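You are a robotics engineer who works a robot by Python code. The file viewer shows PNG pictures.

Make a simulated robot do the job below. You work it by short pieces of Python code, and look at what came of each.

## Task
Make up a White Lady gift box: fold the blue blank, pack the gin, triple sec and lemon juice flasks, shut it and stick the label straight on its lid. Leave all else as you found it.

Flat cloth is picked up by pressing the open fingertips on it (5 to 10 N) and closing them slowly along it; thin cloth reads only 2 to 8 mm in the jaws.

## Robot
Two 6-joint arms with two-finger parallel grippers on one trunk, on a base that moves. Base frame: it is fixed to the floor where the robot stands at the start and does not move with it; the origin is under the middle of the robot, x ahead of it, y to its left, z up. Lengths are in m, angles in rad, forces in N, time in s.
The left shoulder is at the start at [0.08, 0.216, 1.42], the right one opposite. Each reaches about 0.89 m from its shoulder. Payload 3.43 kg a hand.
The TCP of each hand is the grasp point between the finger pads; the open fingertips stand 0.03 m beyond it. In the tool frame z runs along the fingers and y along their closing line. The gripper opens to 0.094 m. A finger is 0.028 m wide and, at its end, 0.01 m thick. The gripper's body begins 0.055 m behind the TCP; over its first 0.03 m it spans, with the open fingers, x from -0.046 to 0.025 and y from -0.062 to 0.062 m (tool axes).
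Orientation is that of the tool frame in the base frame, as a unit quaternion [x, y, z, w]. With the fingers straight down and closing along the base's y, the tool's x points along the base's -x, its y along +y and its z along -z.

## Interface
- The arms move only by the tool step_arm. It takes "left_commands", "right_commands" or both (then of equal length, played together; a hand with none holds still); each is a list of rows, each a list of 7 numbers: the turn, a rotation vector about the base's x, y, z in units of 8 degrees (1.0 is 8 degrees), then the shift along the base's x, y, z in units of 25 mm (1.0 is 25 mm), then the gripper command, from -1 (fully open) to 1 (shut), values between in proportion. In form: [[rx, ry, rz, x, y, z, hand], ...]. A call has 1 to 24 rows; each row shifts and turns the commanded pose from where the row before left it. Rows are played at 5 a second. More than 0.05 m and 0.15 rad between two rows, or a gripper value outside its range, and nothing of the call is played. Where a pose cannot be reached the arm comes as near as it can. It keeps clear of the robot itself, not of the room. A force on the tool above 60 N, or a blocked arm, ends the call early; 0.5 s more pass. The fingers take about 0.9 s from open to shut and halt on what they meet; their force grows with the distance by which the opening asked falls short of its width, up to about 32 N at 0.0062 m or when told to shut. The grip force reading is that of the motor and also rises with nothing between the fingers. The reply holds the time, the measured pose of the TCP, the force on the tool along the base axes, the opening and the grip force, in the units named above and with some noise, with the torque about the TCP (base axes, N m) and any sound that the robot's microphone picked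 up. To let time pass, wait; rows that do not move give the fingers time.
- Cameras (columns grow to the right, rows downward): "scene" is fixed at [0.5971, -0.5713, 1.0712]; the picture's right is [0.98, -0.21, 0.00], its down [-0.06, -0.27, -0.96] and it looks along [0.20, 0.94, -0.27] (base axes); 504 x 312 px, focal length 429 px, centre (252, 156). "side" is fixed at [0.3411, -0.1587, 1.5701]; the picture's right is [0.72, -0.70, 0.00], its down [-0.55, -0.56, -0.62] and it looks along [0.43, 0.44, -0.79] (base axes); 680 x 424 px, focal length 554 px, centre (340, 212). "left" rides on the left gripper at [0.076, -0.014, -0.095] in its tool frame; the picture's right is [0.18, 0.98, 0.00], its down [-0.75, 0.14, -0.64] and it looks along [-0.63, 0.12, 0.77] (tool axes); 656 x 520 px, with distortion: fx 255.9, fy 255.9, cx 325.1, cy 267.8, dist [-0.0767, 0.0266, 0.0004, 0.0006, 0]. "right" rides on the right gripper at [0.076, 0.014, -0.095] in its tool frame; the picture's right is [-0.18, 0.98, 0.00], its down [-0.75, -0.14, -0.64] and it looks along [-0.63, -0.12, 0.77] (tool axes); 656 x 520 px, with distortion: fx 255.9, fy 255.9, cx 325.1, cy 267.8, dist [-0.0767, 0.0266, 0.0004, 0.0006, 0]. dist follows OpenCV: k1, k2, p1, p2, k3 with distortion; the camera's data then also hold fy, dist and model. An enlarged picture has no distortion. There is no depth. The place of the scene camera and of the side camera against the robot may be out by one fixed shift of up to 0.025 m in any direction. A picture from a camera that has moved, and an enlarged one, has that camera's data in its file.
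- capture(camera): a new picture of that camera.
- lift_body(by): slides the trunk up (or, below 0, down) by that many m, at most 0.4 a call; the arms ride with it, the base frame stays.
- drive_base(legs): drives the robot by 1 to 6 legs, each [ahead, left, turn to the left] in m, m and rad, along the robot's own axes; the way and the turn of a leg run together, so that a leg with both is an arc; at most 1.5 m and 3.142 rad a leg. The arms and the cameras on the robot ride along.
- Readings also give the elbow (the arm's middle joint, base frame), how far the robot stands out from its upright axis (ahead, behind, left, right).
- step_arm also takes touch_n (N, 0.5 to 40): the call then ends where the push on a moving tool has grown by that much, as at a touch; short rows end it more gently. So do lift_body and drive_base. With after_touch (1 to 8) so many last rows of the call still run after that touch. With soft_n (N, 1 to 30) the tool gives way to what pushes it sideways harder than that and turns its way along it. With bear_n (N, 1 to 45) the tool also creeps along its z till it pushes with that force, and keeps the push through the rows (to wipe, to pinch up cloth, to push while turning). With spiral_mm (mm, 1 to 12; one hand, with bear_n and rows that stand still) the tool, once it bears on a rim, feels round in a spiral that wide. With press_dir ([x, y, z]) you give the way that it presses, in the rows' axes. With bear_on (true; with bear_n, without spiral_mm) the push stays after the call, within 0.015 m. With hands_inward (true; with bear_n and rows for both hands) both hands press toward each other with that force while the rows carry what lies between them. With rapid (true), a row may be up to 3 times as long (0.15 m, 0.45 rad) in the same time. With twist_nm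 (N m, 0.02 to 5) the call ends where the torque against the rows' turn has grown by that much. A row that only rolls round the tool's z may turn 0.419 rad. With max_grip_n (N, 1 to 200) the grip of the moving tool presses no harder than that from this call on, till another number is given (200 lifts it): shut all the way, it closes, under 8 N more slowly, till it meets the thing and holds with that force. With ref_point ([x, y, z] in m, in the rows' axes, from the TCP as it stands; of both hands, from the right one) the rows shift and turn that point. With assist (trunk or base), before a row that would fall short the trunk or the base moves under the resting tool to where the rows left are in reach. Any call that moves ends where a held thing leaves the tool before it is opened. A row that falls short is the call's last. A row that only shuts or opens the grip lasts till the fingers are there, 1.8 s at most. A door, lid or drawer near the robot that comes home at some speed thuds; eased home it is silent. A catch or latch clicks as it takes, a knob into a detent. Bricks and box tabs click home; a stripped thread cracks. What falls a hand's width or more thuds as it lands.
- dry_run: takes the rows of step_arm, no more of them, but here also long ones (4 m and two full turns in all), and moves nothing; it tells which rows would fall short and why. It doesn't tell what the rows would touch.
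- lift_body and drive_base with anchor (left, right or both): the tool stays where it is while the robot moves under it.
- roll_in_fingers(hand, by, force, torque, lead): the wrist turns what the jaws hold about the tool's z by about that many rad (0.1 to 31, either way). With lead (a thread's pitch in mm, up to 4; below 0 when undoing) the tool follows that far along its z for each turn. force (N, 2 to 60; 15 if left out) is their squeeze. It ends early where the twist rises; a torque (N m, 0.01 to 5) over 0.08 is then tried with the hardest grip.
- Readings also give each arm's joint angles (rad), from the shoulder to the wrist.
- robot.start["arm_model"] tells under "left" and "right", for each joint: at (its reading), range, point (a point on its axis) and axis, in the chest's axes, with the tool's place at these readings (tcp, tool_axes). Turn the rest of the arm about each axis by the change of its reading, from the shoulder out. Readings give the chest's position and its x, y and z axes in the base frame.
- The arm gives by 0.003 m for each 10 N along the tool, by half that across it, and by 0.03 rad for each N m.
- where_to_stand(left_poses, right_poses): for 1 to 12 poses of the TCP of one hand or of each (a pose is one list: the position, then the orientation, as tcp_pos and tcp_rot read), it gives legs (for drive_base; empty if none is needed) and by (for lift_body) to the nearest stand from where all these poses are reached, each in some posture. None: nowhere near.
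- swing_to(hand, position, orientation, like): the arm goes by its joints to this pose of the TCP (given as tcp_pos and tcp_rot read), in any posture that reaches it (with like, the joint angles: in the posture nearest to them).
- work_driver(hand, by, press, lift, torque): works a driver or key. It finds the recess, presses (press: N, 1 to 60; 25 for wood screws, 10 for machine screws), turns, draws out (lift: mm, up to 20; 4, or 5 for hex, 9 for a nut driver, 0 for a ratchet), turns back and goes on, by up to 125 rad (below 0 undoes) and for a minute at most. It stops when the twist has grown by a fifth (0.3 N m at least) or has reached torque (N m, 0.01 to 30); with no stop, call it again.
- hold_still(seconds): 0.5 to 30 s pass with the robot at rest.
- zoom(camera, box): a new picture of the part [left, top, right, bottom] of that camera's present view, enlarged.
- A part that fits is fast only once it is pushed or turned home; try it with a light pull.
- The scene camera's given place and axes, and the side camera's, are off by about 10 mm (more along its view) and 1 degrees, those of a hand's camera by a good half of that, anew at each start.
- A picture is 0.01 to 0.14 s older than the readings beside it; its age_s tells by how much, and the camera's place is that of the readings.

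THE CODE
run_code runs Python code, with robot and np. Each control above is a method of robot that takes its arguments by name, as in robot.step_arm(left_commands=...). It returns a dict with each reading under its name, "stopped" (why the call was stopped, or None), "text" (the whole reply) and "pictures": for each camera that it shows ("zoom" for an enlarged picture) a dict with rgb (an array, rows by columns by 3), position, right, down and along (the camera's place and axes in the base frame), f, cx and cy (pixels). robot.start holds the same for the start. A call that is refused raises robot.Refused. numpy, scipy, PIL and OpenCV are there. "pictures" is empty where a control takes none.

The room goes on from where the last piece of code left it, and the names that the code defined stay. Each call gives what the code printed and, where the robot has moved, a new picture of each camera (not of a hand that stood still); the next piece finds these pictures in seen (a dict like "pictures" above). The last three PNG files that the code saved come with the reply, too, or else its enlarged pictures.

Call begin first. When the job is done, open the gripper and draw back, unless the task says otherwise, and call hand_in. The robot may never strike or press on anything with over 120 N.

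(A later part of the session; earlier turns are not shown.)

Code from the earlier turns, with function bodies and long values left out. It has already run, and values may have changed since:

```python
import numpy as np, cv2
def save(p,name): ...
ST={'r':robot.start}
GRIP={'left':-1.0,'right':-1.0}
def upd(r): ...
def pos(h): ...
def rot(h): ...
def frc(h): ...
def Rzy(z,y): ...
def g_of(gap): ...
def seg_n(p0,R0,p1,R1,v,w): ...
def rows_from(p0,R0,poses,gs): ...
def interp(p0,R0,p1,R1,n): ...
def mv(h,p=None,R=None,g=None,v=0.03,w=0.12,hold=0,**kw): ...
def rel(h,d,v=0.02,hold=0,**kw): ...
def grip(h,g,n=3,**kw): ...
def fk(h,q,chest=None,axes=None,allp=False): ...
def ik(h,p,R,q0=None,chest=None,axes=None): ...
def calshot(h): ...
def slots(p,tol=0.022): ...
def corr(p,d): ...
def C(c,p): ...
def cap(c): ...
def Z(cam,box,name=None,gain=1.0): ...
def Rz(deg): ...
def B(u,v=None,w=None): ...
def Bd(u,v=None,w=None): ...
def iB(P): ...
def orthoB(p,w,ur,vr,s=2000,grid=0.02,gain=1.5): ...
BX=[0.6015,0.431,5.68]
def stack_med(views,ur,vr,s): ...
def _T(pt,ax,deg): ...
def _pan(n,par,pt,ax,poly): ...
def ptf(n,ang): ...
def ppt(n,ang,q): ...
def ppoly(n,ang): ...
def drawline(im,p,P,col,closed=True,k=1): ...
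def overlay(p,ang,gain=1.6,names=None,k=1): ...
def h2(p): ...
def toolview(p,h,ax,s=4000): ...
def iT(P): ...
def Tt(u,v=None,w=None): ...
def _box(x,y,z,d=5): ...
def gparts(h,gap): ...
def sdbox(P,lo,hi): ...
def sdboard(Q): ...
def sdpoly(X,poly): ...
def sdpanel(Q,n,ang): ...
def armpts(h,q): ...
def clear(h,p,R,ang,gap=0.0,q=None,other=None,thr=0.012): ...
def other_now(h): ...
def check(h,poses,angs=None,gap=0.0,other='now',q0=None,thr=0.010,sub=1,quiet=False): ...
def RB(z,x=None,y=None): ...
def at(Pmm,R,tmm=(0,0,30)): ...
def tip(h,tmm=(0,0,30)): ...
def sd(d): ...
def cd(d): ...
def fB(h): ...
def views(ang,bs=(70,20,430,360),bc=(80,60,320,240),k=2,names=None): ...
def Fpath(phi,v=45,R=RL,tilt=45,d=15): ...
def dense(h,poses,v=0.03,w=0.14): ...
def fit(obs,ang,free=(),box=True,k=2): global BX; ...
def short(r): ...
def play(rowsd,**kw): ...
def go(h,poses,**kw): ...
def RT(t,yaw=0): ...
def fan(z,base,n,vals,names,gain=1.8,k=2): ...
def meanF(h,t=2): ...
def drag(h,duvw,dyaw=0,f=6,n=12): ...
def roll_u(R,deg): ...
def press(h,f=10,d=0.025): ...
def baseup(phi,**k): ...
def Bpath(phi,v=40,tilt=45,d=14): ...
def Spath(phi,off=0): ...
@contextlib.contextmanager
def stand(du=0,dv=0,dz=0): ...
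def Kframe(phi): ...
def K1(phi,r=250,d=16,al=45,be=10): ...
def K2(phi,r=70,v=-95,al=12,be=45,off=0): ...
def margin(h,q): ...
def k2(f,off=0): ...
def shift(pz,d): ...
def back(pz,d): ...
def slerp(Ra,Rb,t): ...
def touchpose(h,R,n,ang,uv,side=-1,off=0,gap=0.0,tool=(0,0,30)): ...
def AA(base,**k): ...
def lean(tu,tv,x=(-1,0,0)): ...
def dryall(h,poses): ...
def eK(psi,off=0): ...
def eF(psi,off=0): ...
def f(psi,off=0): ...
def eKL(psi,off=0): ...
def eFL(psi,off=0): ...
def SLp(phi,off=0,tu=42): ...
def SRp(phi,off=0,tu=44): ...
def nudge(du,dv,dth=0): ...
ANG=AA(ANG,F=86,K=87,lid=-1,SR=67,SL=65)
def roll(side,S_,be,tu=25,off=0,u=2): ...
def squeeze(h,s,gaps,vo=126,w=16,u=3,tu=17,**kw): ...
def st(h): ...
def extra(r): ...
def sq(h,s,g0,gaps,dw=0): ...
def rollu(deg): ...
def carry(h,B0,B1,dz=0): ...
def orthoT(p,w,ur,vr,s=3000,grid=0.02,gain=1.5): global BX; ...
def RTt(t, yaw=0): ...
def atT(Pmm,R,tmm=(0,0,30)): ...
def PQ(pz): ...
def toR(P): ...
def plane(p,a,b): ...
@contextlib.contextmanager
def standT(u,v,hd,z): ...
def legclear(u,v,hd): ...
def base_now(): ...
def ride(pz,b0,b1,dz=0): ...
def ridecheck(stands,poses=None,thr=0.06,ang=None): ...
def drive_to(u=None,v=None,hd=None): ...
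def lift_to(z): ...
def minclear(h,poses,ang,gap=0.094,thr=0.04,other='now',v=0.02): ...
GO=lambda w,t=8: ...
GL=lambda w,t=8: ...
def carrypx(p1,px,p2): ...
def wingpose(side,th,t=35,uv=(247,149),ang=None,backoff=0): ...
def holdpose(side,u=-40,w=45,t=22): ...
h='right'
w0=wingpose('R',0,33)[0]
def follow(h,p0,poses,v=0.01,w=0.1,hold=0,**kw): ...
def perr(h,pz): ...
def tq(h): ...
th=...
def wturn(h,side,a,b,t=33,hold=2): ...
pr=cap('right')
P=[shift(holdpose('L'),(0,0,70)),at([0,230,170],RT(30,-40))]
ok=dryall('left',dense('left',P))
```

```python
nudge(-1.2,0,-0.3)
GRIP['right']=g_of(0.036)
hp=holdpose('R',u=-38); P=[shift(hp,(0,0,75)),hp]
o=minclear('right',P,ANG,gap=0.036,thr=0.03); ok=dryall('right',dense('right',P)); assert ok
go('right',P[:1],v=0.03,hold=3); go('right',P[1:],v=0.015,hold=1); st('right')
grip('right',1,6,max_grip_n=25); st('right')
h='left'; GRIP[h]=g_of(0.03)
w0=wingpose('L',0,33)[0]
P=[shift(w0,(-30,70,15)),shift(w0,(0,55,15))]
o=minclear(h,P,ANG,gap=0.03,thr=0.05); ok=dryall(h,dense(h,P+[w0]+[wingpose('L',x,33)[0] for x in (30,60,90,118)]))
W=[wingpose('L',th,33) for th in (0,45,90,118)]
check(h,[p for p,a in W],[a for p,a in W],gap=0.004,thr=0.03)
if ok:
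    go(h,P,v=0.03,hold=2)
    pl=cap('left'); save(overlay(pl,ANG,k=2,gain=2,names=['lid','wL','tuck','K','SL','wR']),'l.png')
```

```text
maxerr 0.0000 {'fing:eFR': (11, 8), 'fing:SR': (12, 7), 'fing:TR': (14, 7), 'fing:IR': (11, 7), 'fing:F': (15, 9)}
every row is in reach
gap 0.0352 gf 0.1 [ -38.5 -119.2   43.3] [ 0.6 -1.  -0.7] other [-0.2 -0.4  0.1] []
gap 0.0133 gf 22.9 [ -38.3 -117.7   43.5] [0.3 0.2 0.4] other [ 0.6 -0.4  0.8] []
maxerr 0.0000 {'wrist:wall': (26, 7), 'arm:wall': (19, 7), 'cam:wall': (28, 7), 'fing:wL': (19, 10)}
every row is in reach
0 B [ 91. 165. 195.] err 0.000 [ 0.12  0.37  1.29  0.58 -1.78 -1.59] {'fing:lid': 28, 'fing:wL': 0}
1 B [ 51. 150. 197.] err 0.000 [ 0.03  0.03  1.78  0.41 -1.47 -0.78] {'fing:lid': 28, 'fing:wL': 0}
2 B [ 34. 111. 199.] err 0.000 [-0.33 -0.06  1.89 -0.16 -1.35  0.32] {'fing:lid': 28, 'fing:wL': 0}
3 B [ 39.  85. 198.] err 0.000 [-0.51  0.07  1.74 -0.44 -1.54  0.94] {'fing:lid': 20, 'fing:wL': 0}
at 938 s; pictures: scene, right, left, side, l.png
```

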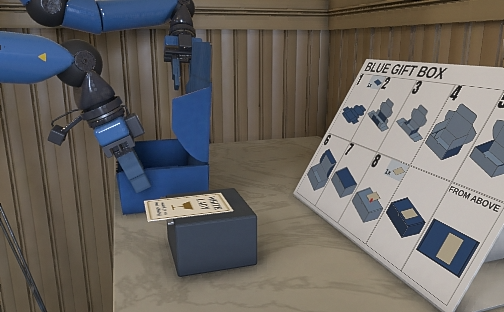

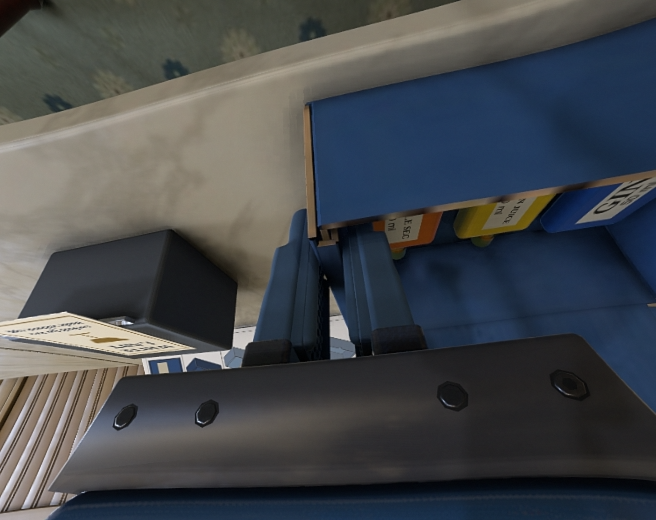

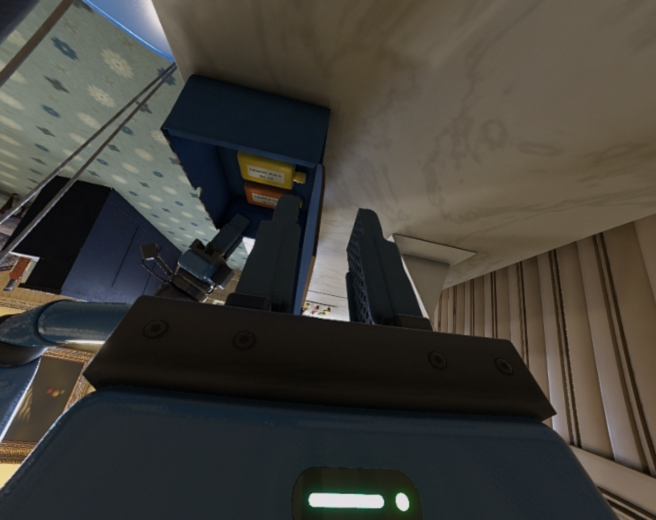

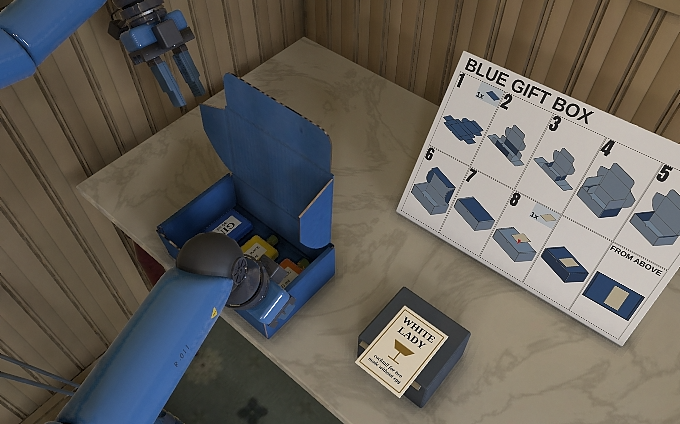

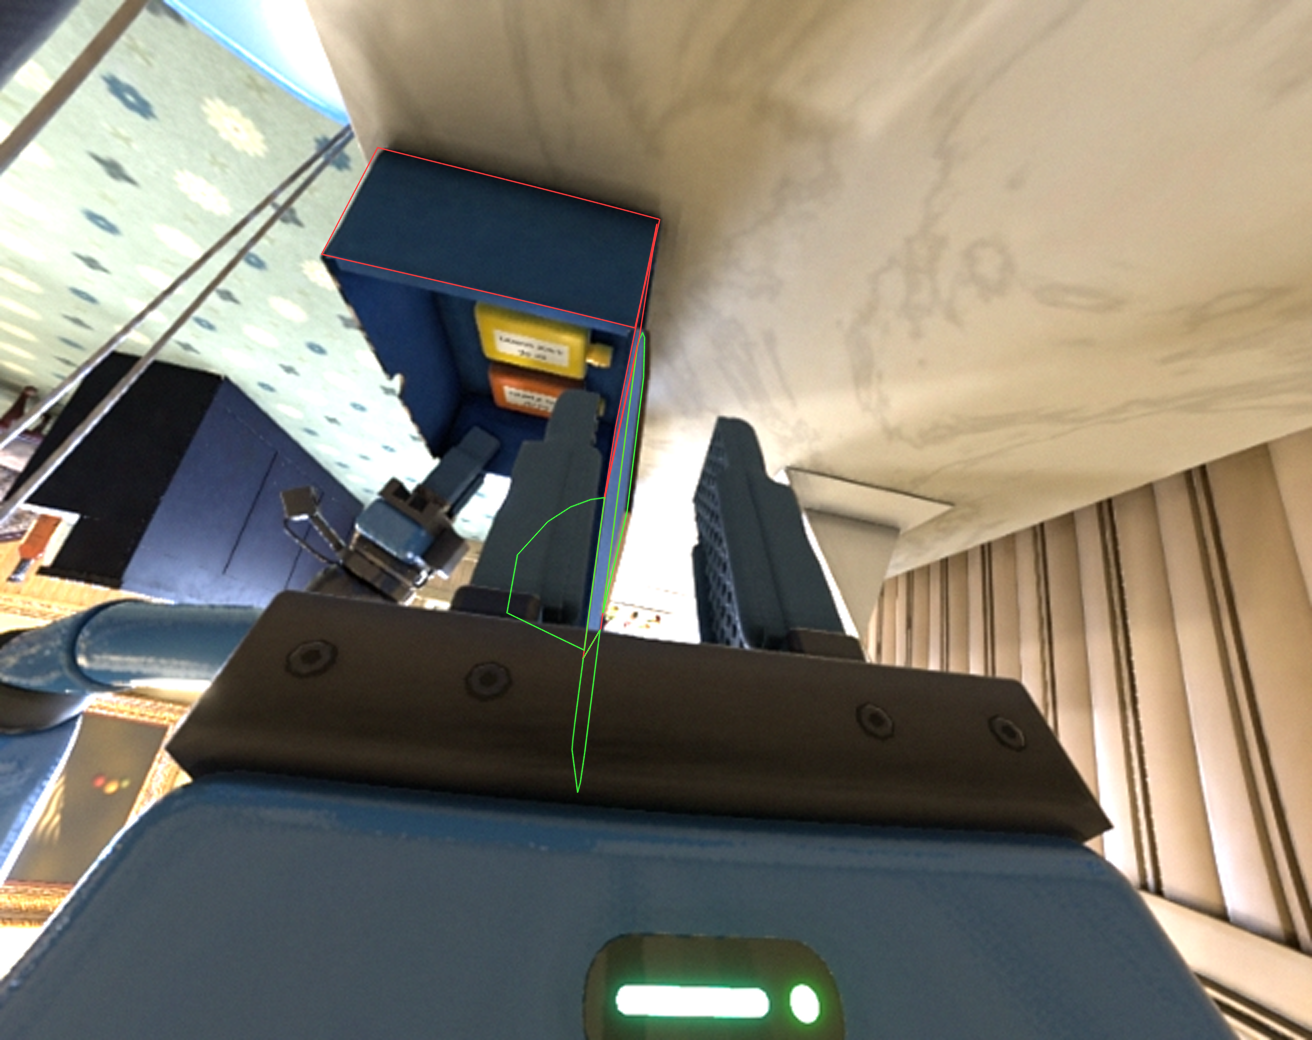

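```python
go(h,[w0],v=0.01,hold=2); print(perr(h,w0))
grip(h,1,6,max_grip_n=20); st(h)
for a_,b_ in ((0,20),(20,45),(45,70),(70,90),(90,118.5)):
    wturn(h,'L',a_,b_); assert np.linalg.norm(frc(h))<20
upd(robot.hold_still(seconds=13)); print(tq(h)); st(h)
wturn(h,'L',118.5,90)
grip(h,g_of(0.03),5,max_grip_n=200); ANG['wL']=90
pl=cap('left'); save(overlay(pl,ANG,k=2,gain=2,names=['lid','wL','K','SL','IL','wR']),'l.png')
z=Z('left',(270,60,390,280),'z1.png',gain=2.5)
```

```text
(array([ 0.4,  0.2, -1.2]), array([ 0.3,  0. , -0.3]))
gap 0.0066 gf 24.4 [ 89.2 149.7 168.2] [0.4 0.2 0.8] other [0.2 0.2 0.1] []
20 (array([-0.2, -0.6,  0.4]), array([ 0.3,  0.2, -0.4])) [ 0.24  0.03 -0.12] gap 0.0066 gf 23.8 [ 75.1 146.7 170.8] [-0.5  0.3 -1.1] other [-0.2 -1.1 -1.3] []
45 (array([ 1.4, -0.6,  1.3]), array([ 0.3, -0.3, -0.2])) [ 0.08 -0.02 -0.2 ] gap 0.0066 gf 24.3 [ 62.2 138.  172.8] [-0.3 -1.3  3.5] other [1.2 1.  0.4] []
70 (array([ 2. , -0.3,  0.8]), array([ 0.4, -0.1, -0.4])) [ 0.08 -0.04 -0.25] gap 0.0066 gf 24.9 [ 53.  124.2 173. ] [-1.6 -1.9  3.3] other [1.9 1.9 0.3] []
90 (array([ 1.5, -1.4, -0.2]), array([ 0.3, -0. , -0.3])) [ 0.12  0.06 -0.24] gap 0.0066 gf 24.1 [ 49.6 109.7 172.3] [-1.6 -2.   3.1] other [2.2 2.2 0.5] []
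118.5 (array([ 1.7, -1.2,  1.7]), array([ 0.1, -0.1, -0.4])) [ 0.12 -0.01 -0.22] gap 0.0066 gf 24.6 [ 54.   90.7 173.8] [-1.3 -3.8  4.6] other [2.4 3.  0. ] []
[ 0.1   0.02 -0.13]
gap 0.0066 gf 24.7 [ 53.9  90.7 173.7] [-0.6 -3.5  4.1] other [2.2 2.7 0.1] []
90 (array([-1.1, -0.5,  0.7]), array([ 0.1,  0. , -0.4])) [ 0.06 -0.05 -0.21] gap 0.0066 gf 24.0 [ 47.  110.5 173.2] [ 0.2 -3.8  2.4] other [1.8 3.2 0. ] []
at 968 s; pictures: scene, left, side, l.png, z1.png
```

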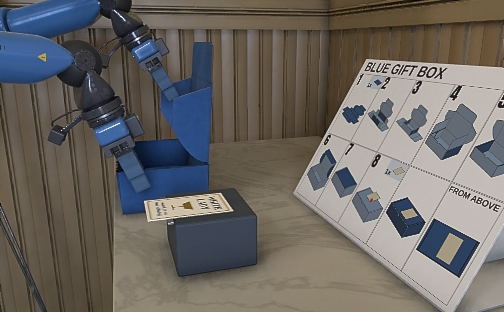

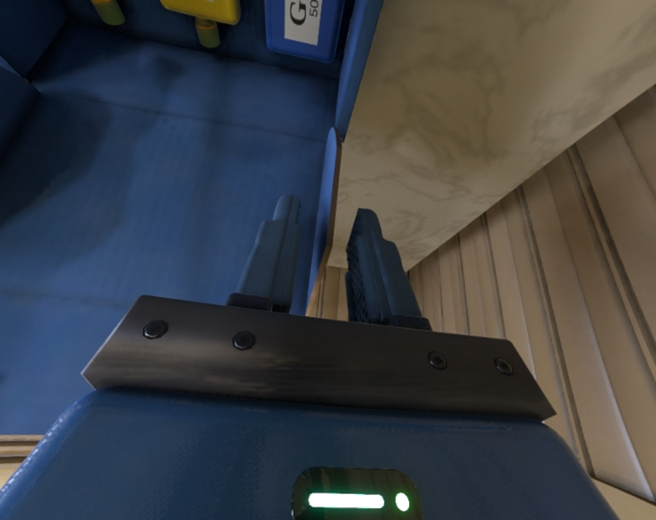

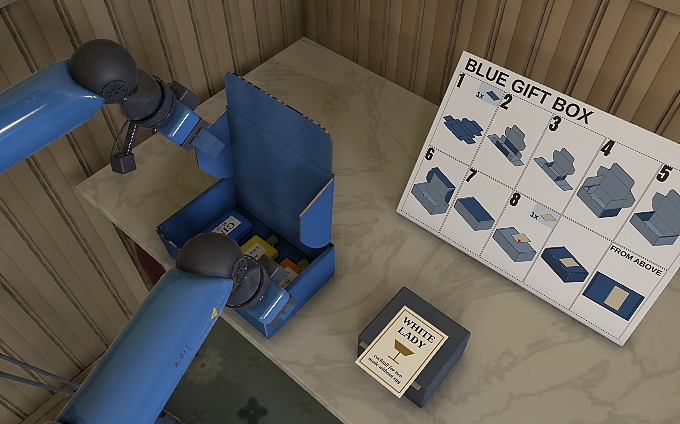

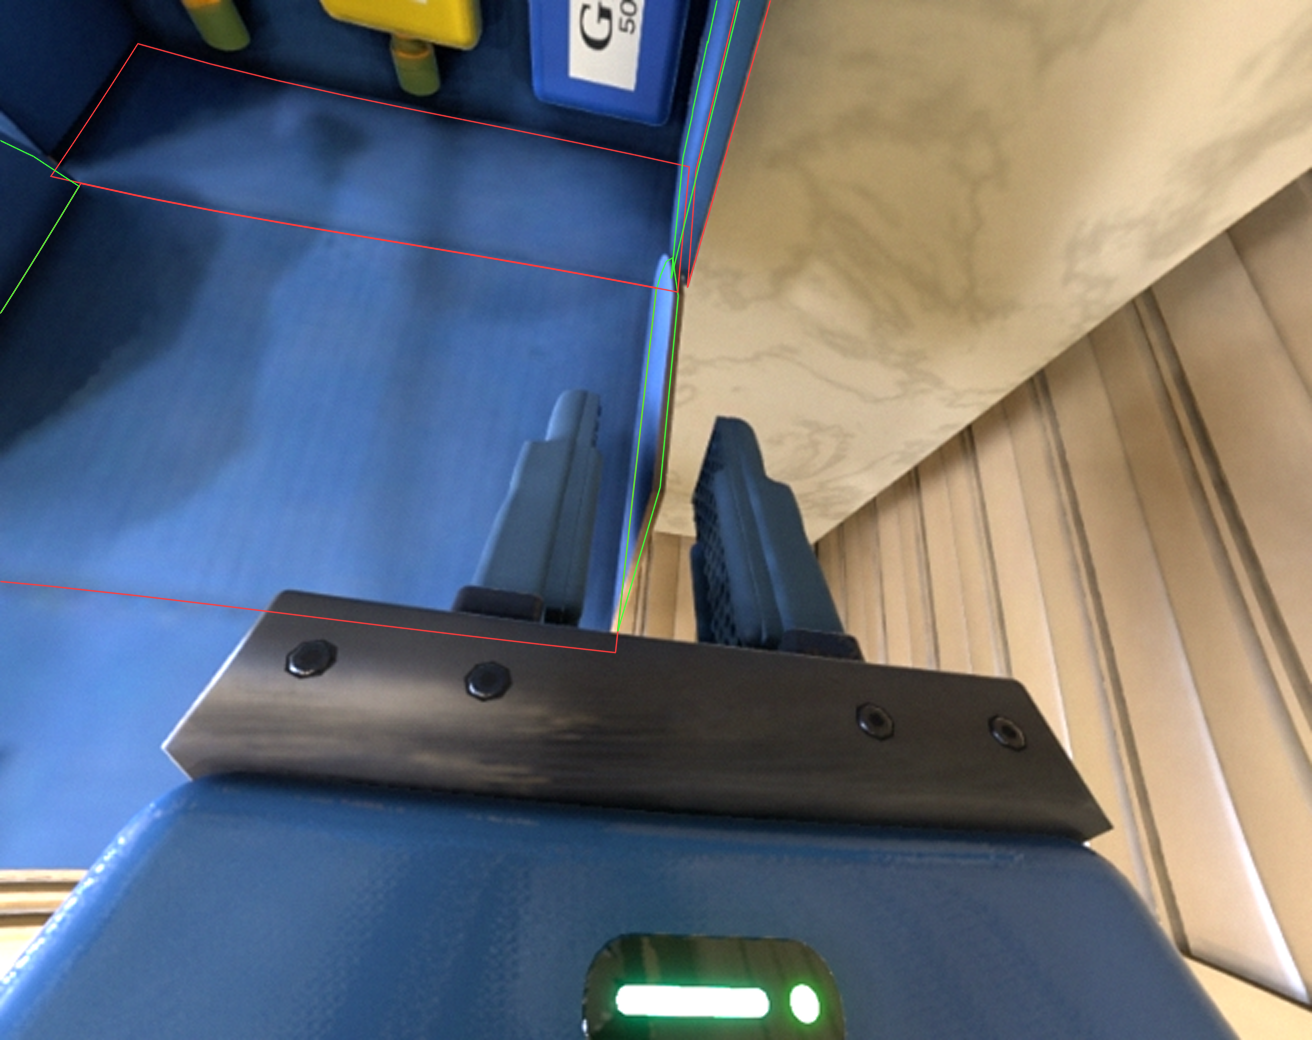

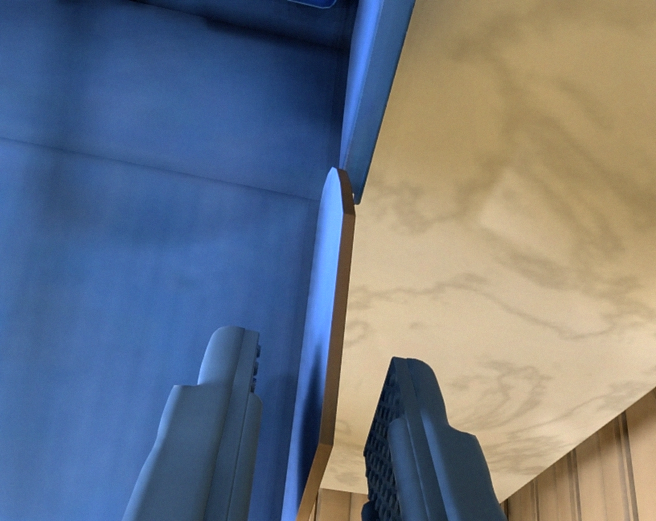

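```python
def tuckpose(th,a=20,v0=40,d=38,s=1,ang=None,backoff=0,flip=1):
    A=AA(ang or ANG,tuck=th); M=ptf('tuck',A)
    zl=np.array([-cd(a),-s*sd(a),0]); xl=np.array([-sd(a),s*cd(a),0])*flip
    R=RB(M[:3,:3]@zl,M[:3,:3]@xl)
    c=M[:3,:3]@np.array([302+d,v0,-1.5])/1000+M[:3,3]
    return (B(c)-R.apply([0,0,0.03+backoff/1000]),R),A
print(ST['r']['trunk travel left (down, up)'],ST['r']['chest position'])
q00=np.array([0.1,0.4,0,1.3,0.5,-1.8,-1.6])
for a,v0 in ((0,30),(25,50),(45,70),(60,80)):
    print('== lean',a)
    W=[tuckpose(0,a,v0,backoff=45)]+[tuckpose(th,a,v0) for th in (0,20,40,60,80,95)]+[tuckpose(60,a,v0,backoff=50)]
    check('left',[p for p,A in W],[A for p,A in W],gap=0.004,q0=q00,thr=0.015)
```

```text
[-0.791, 0.049] [0.134, 0.286, 1.4601]
== lean 0
0 B [101.  30. 337.] err 0.032 [-0.37  0.55  1.5   0.03 -2.01 -1.2 ] {'fing:tuck': 13}
   way 1 err 0.007 [-0.37  0.54  0.    1.43  0.03 -2.01 -1.2 ]
1 B [ 98.  30. 292.] err 0.007 [-0.37  0.54  1.43  0.03 -2.01 -1.2 ] {'fing:tuck': 0}
2 B [ 74.  30. 290.] err 0.000 [-0.44  0.31  1.78 -0.12 -1.83 -1.18] {'fing:tuck': 0}
3 B [ 53.  30. 280.] err 0.000 [-0.54  0.07  1.96 -0.31 -1.48 -1.09] {'fing:tuck': 0}
4 B [ 36.  30. 264.] err 0.000 [-0.65 -0.12  1.95 -0.61 -1.05 -0.83] {'fing:tuck': 0}
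5 B [ 26.  30. 242.] err 0.000 [-0.74 -0.21  1.76 -1.23 -0.76 -0.24] {'fing:tuck': 0}
6 B [ 23.  30. 225.] err 0.000 [-0.76 -0.18  1.5  -1.85 -0.79  0.37] {'fing:tuck': 0}
7 B [ -6.  30. 292.] err 0.000 [-0.75 -0.2   2.11 -0.65 -1.17 -0.81] {}
== lean 25
0 B [100.  82. 330.] err 0.009 [-0.1   0.46  1.61  0.51 -2.01 -1.22] {'fing:tuck': 3}
1 B [ 97.  63. 289.] err 0.000 [-0.14  0.44  1.53  0.48 -1.94 -1.24] {'fing:tuck': 0}
2 B [ 75.  63. 288.] err 0.000 [-0.17  0.21  1.85  0.39 -1.7  -1.35] {'fing:tuck': 0}
3 B [ 54.  63. 278.] err 0.000 [-0.21 -0.03  2.02  0.32 -1.31 -1.49] {'fing:tuck': 0}
4 B [ 38.  63. 262.] err 0.000 [-0.25 -0.23  2.01  0.33 -0.78 -1.66] {'fing:tuck': 0}
5 B [ 28.  63. 242.] err 0.000 [-0.29 -0.31  1.83  0.77 -0.23 -2.25] {'fing:tuck': 0}
6 B [ 26.  63. 225.] err 0.000 [-0.3  -0.29  1.6  -0.48  0.31 -1.11] {'fing:tuck': 0}
7 B [  1.  84. 288.] err 0.000 [-0.21 -0.34  2.18 -2.78  0.85  1.44] {'fing:tuck': 7}
== lean 45
0 B [ 99. 123. 315.] err 0.000 [ 0.1   0.42  1.51  0.85 -1.95 -1.33] {'fing:tuck': 7}
1 B [ 97.  91. 283.] err 0.000 [ 0.03  0.39  1.46  0.82 -1.84 -1.35] {'fing:tuck': 0}
2 B [ 76.  91. 282.] err 0.000 [ 0.04  0.19  1.72  0.8  -1.65 -1.56] {'fing:tuck': 0}
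3 B [ 58.  91. 273.] err 0.000 [ 0.05  0.    1.86  0.84 -1.37 -1.85] {'fing:tuck': 0}
4 B [ 43.  91. 259.] err 0.000 [ 0.06 -0.15  1.85  1.01 -1.07 -2.28] {'fing:tuck': 0}
5 B [ 34.  91. 240.] err 0.000 [ 0.07 -0.21  1.71  1.41 -0.87 -2.92] {'fing:tuck': 0}
   way 6 err 0.044 [ 0.04 -0.22  0.    1.72  1.41 -0.81 -3.  ]
6 B [ 32.  91. 225.] err 0.044 [ 0.04 -0.22  1.72  1.41 -0.81 -3.  ] {'fing:tuck': 0, 'fing:wL': 6}
   way 7 err 0.002 [ 0.11 -0.23  0.    1.72  1.46 -0.91 -3.  ]
7 B [ 14. 127. 279.] err 0.000 [ 0.19 -0.21  1.97  1.04 -1.21 -2.3 ] {'fing:tuck': 12}
== lean 60
0 B [ 98. 145. 300.] err 0.000 [ 0.21  0.41  1.35  1.08 -1.88 -1.45] {}
1 B [ 97. 106. 277.] err 0.000 [ 0.13  0.38  1.32  1.06 -1.79 -1.46] {'fing:tuck': 0}
2 B [ 78. 106. 276.] err 0.000 [ 0.15  0.22  1.53  1.08 -1.66 -1.73] {'fing:tuck': 0}
3 B [ 61. 106. 268.] err 0.000 [ 0.17  0.09  1.64  1.14 -1.5  -2.07] {'fing:tuck': 0}
4 B [ 48. 106. 255.] err 0.000 [ 0.19 -0.02  1.64  1.27 -1.34 -2.49] {'fing:tuck': 0}
5 B [ 40. 106. 239.] err 0.000 [ 0.2  -0.06  1.52  1.48 -1.26 -3.  ] {'fing:tuck': 0, 'fing:wL': 13}
   way 6 err 0.051 [ 0.18 -0.09  0.    1.6   1.42 -1.21 -3.  ]
6 B [ 38. 106. 225.] err 0.051 [ 0.18 -0.09  1.6   1.42 -1.21 -3.  ] {'fing:tuck': 0, 'fing:wL': 2}
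   way 7 err 0.010 [ 0.24 -0.07  0.    1.56  1.47 -1.3  -3.  ]
7 B [ 28. 149. 269.] err 0.000 [ 0.32 -0.04  1.71  1.28 -1.49 -2.49] {}
at 968 s; pictures: none, as the robot has not moved
```

```python
h='left'
go(h,[wingpose('L',90,33,backoff=50)[0]],v=0.015)
GRIP[h]=g_of(0.05)
t0=tuckpose(14,0,45)[0]
P=[at([10,150,250],RT(28,-30)),shift(t0,(0,105,0)),t0]
o=minclear(h,P,ANG,gap=0.05,thr=0.03)
ok=dryall(h,dense(h,P)); ok2=dryall(h,dense(h,P)[::3]+[tuckpose(x,0,45)[0] for x in (14,25,35,45,55,65,75,85,95,80,60)]+[tuckpose(60,0,45,backoff=50)[0]])
W=[tuckpose(th,0,45) for th in (14,40,60,80,95)]
check('left',[p for p,A in W],[A for p,A in W],gap=0.004,q0=q00,thr=0.05)
```

```text
maxerr 0.0000 {'fing:wL': (24, 0), 'fing:tuck': (7, 20)}
every row is in reach
every row is in reach
0 B [ 81.  45. 292.] err 0.000 [-0.39  0.36  1.71 -0.07 -1.92 -1.22] {'fing:lid': 38, 'fing:tuck': 0}
1 B [ 53.  45. 280.] err 0.000 [-0.51  0.05  1.98 -0.29 -1.47 -1.12] {'fing:lid': 38, 'fing:tuck': 0}
2 B [ 36.  45. 264.] err 0.000 [-0.61 -0.15  1.98 -0.59 -1.03 -0.87] {'fing:lid': 38, 'fing:tuck': 0}
3 B [ 26.  45. 242.] err 0.000 [-0.7  -0.23  1.78 -1.22 -0.72 -0.25] {'fing:lid': 38, 'fing:tuck': 0}
4 B [ 23.  45. 225.] err 0.000 [-0.72 -0.2   1.52 -1.87 -0.75  0.39] {'fing:lid': 37, 'fing:tuck': 0}
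at 969 s; pictures: scene, left, side
```

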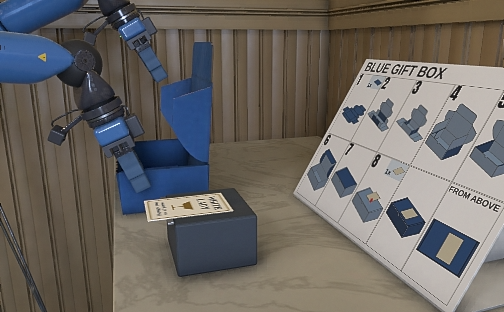

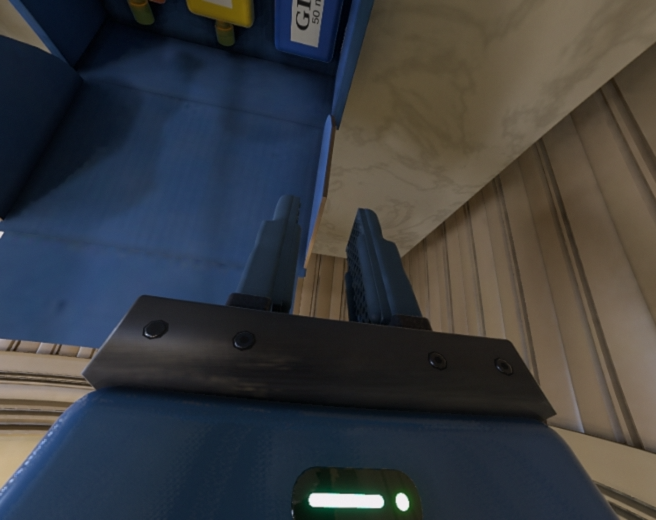

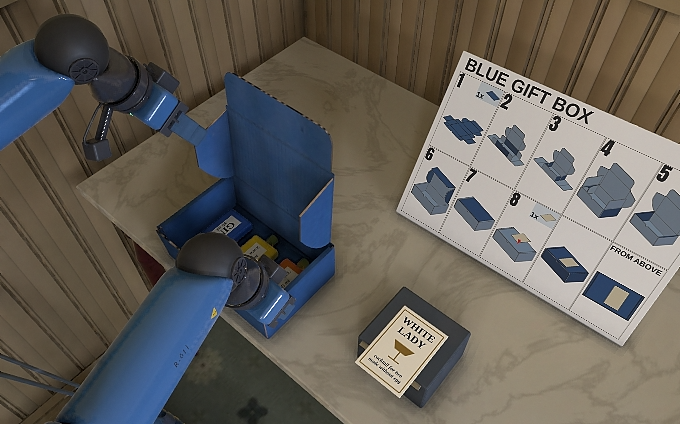

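```python
GRIP[h]=g_of(0.06)
go(h,P[:2],v=0.025,w=0.12,hold=2)
pl=cap('left'); save(overlay(pl,ANG,k=2,gain=2,names=['lid','wL','K','tuck','wR']),'l.png')
r=mv(h,*t0,v=0.012,hold=2,touch_n=3); st(h); print(perr(h,t0))
```

```text
gap 0.0594 gf 0.1 [ 86.   47.  261.1] [-0.9  1.   0.4] other [ 0.3  0.4 -0.1] []
(array([-0.3,  1.9, -1.2]), array([ 0.1, -0.2,  0.1]))
at 978 s; pictures: scene, left, side, l.png
```

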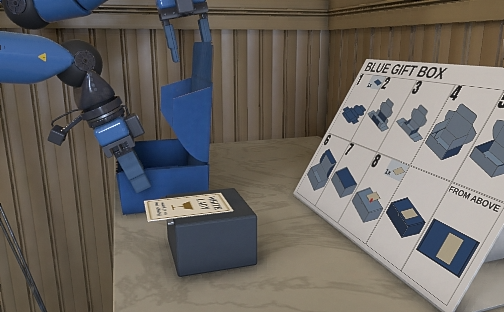

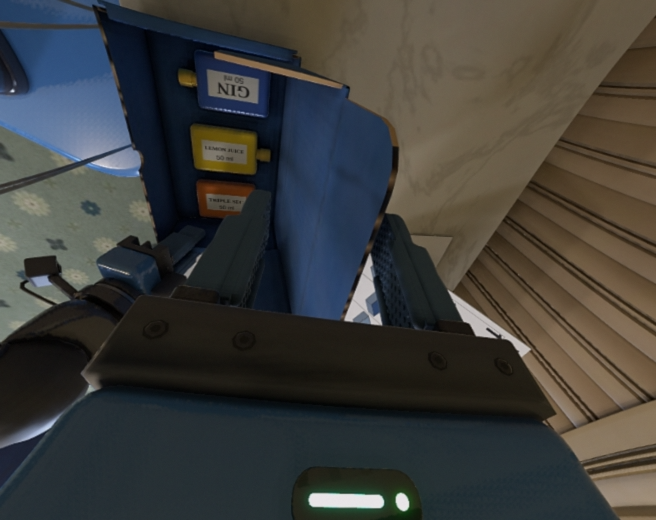

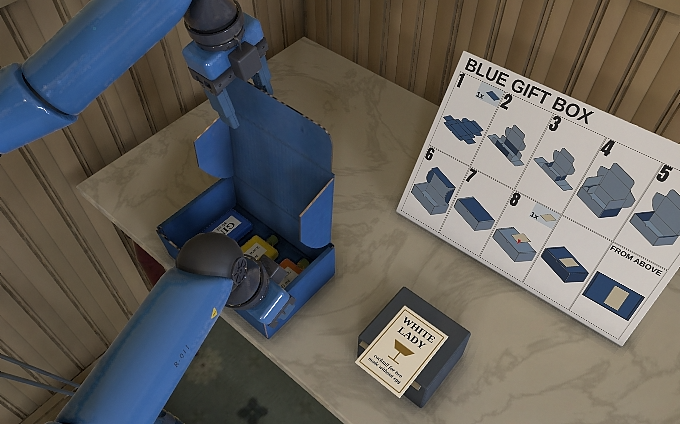

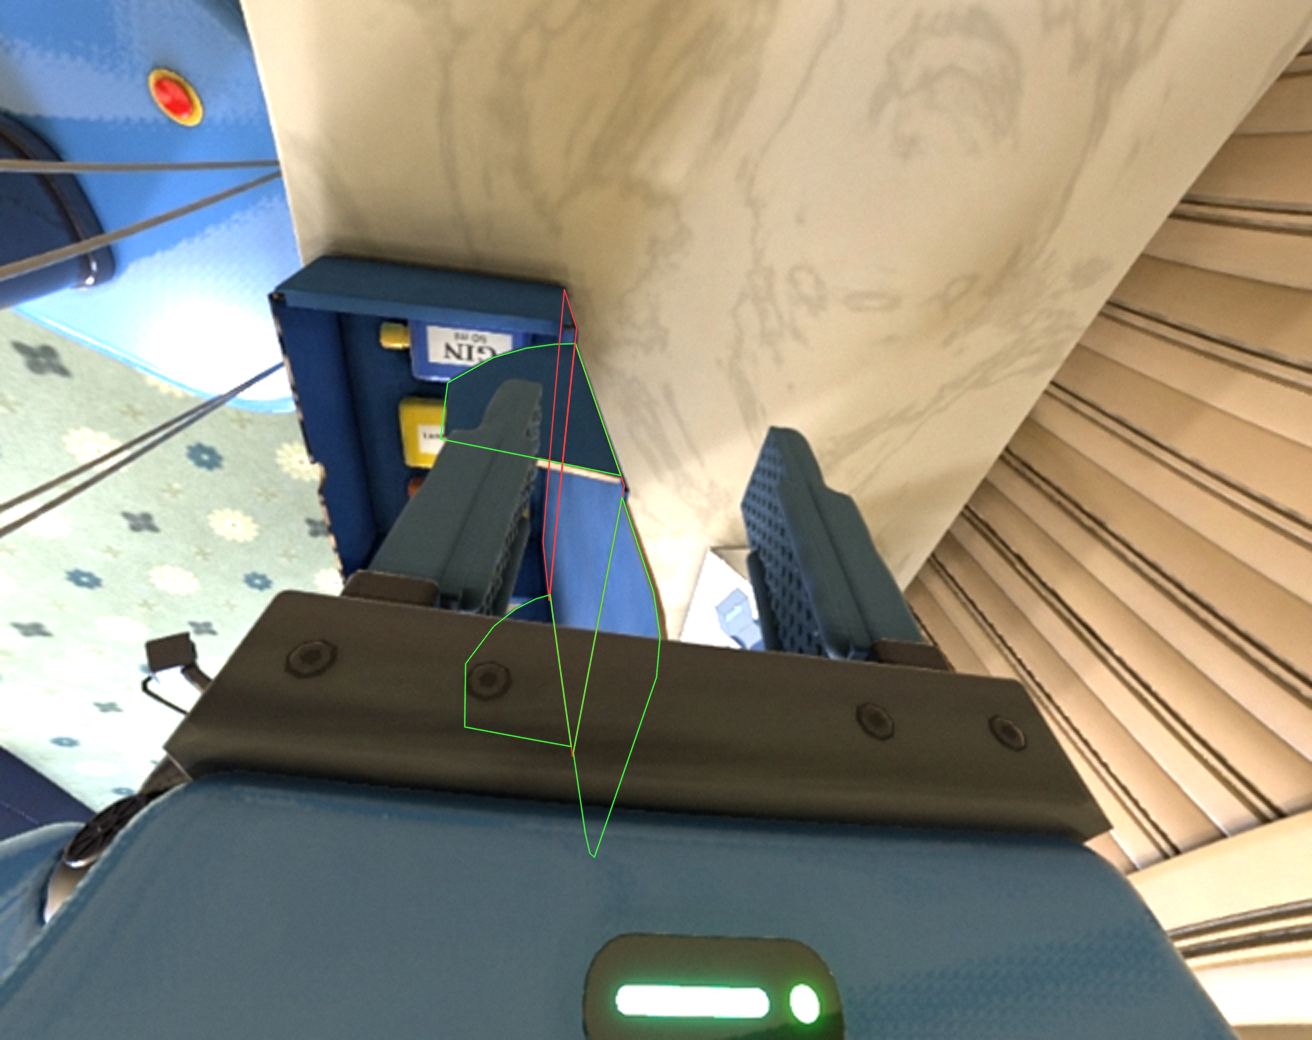

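```python
grip(h,g_of(0.02),3); grip(h,1,5,max_grip_n=20); st(h)
def tturn(ths,hold=1):
    ps=[]
    for a,b in zip(ths[:-1],ths[1:]): ps+=[tuckpose(x,0,45)[0] for x in np.linspace(a,b,max(3,int(abs(b-a)/4)+1))[1:]]
    r=follow(h,tuckpose(ths[0],0,45)[0],ps,hold=hold)
    print(ths[-1],perr(h,ps[-1]),tq(h),end=' '); st(h)
    assert not short(r) and np.linalg.norm(frc(h))<15
tturn([14,35]); tturn([35,65]); tturn([65,94],hold=1)
zz=Z('scene',(120,20,280,220),'z1.png',gain=1.6)
tturn([94,60])
grip(h,g_of(0.036),5,max_grip_n=200)
ANG['tuck']=58
a,b=views(ANG,bs=(100,20,460,360),bc=(60,10,340,230))
```

```text
gap 0.0071 gf 18.8 [ 85.2  47.1 260.7] [-0.7  0.6  0.9] other [-0.1  0.5  0. ] []
35 (array([-0.3,  0.8, -0.1]), array([ 0. ,  0.4, -0.2])) [ 0.    0.35 -0.05] gap 0.0071 gf 18.9 [ 72.6  45.8 257.7] [-2.4 -0.7  1.8] other [1.6 0.8 0.8] []
65 (array([-1.5, -0.6,  1.7]), array([-0.2, -0.2, -0.2])) [0.16 0.03 0.15] gap 0.0071 gf 18.0 [ 57.4  44.2 246.1] [-0.9  0.2  4.3] other [ 0.8  1.2 -0.3] []
94 (array([ 0.2, -0. ,  0.3]), array([-0.1, -0.2, -0.1])) [0.08 0.01 0.  ] gap 0.0068 gf 18.2 [ 53.6  44.9 226.4] [-2.1 -1.7  2.8] other [1.9 1.2 0.7] []
60 (array([-1.4,  0.8, -1.4]), array([ 0.1, -0.3, -0.2])) [-0.04  0.07 -0.05] gap 0.0063 gf 29.0 [ 59.3  45.8 245.7] [ 0.5 -0.   0.5] other [0.8 0.6 0.7] []
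at 990 s; pictures: scene, left, side, z1.png, o0.png, o1.png
```

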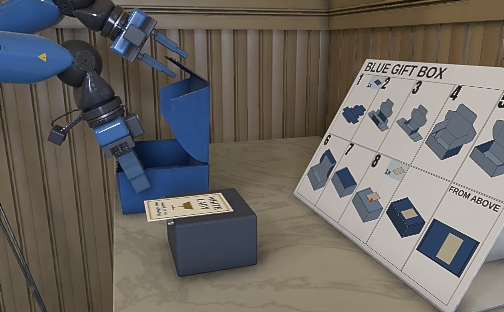

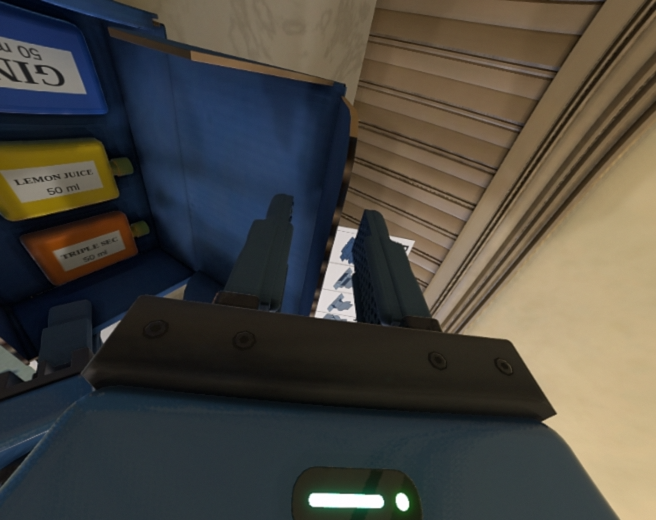

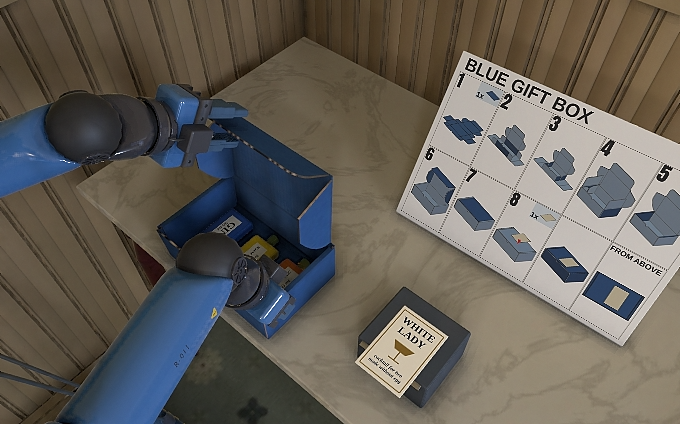

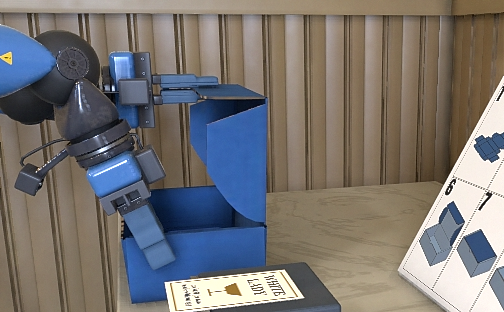

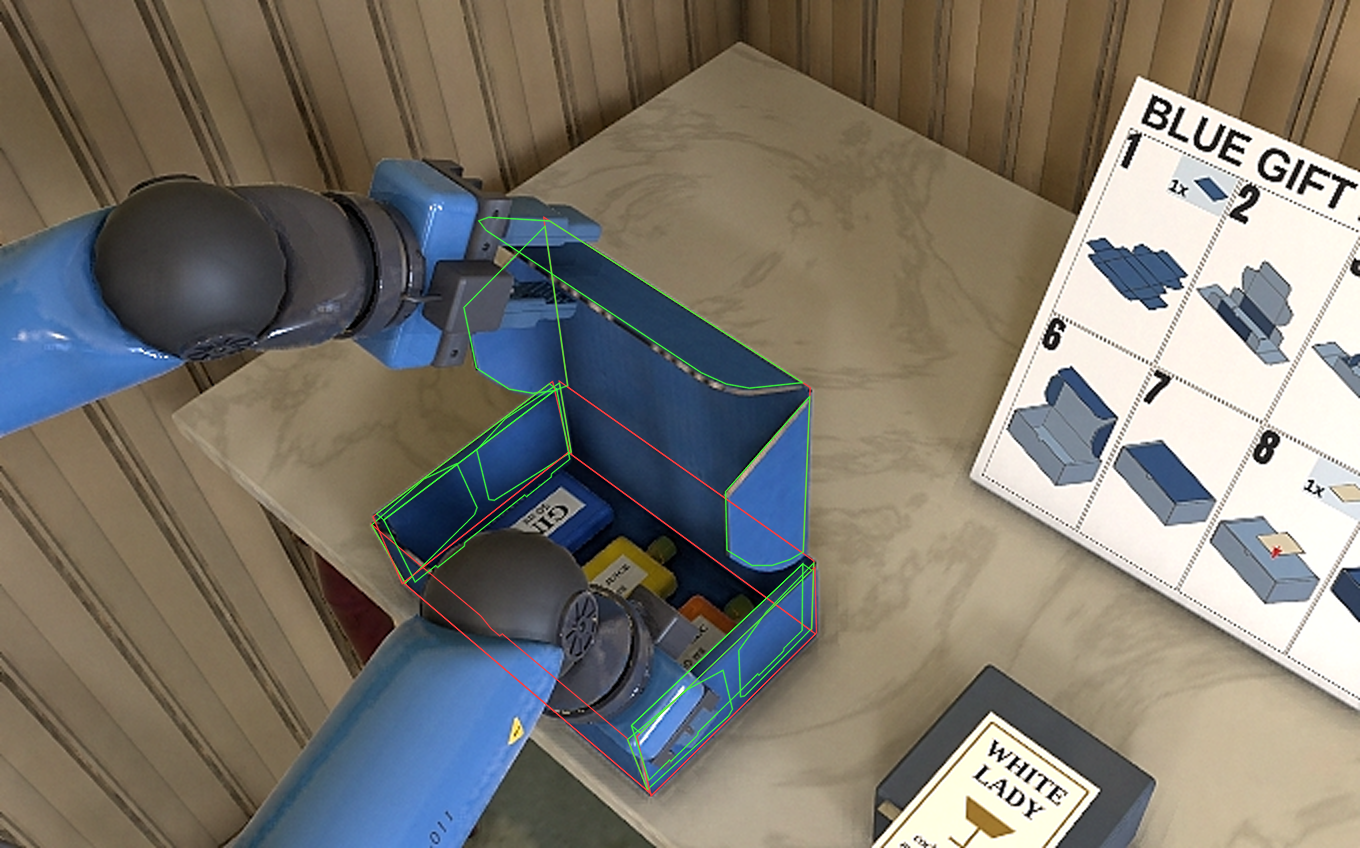

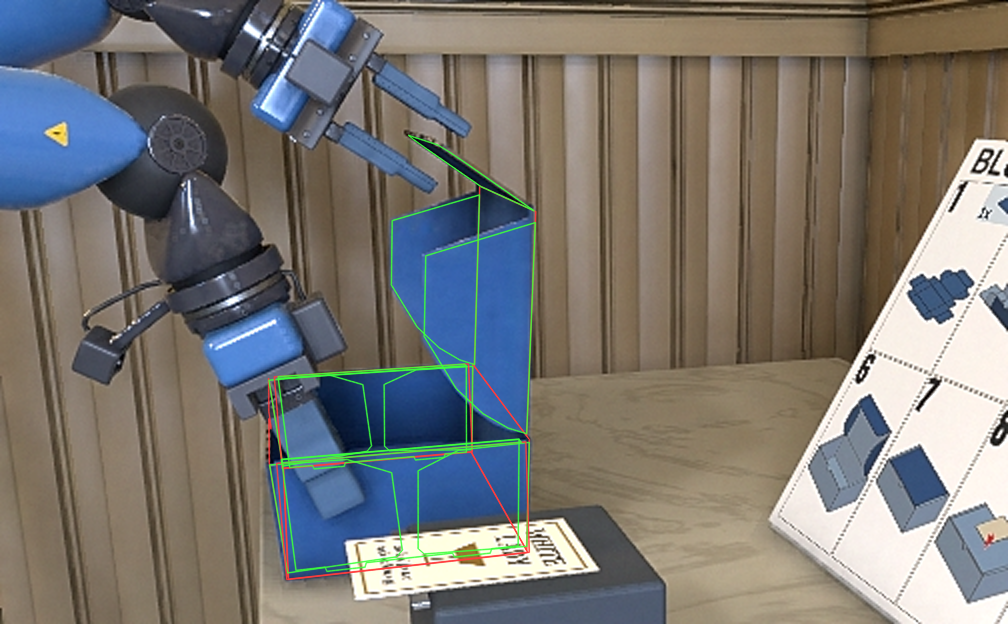

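```python
P=[tuckpose(60,0,45,backoff=55)[0]]
go('left',P,v=0.015)
P=[at([-15,90,300],RT(40,-30)),at([0,110,290],RT(25,0))]
o=minclear('left',P,ANG,gap=0.036,thr=0.03); ok=dryall('left',dense('left',P))
if ok: GRIP['left']=1; go('left',P,v=0.02,w=0.12)
r=rel('right',Bd([0.025,0,0.0005]),v=0.004,hold=2); nudge(25,0); st('right')
grip('right',g_of(0.036),4,max_grip_n=200)
P=[shift(holdpose('R',u=-38),(0,0,60)),at([-20,-240,170],RT(20))]
o=minclear('right',P,ANG,gap=0.036,thr=0.03); ok=dryall('right',dense('right',P)); assert ok
go('right',P,v=0.02,hold=1)
a,b=views(ANG,bs=(120,10,480,350),bc=(70,40,310,230))
```

```text
maxerr 0.0000 {'fing:tuck': (28, 0)}
every row is in reach
gap 0.0133 gf 23.1 [ -37.6 -118.    44.8] [ 0.   0.2 -0.2] other [ 0.1 -0.9 -0.4] []
maxerr 0.0000 {'fing:F': (21, 0), 'fing:eFR': (10, 0), 'fing:SR': (11, 0), 'fing:TR': (14, 0), 'fing:IR': (11, 0)}
every row is in reach
at 1001 s; pictures: scene, right, left, side, o0.png, o1.png
```

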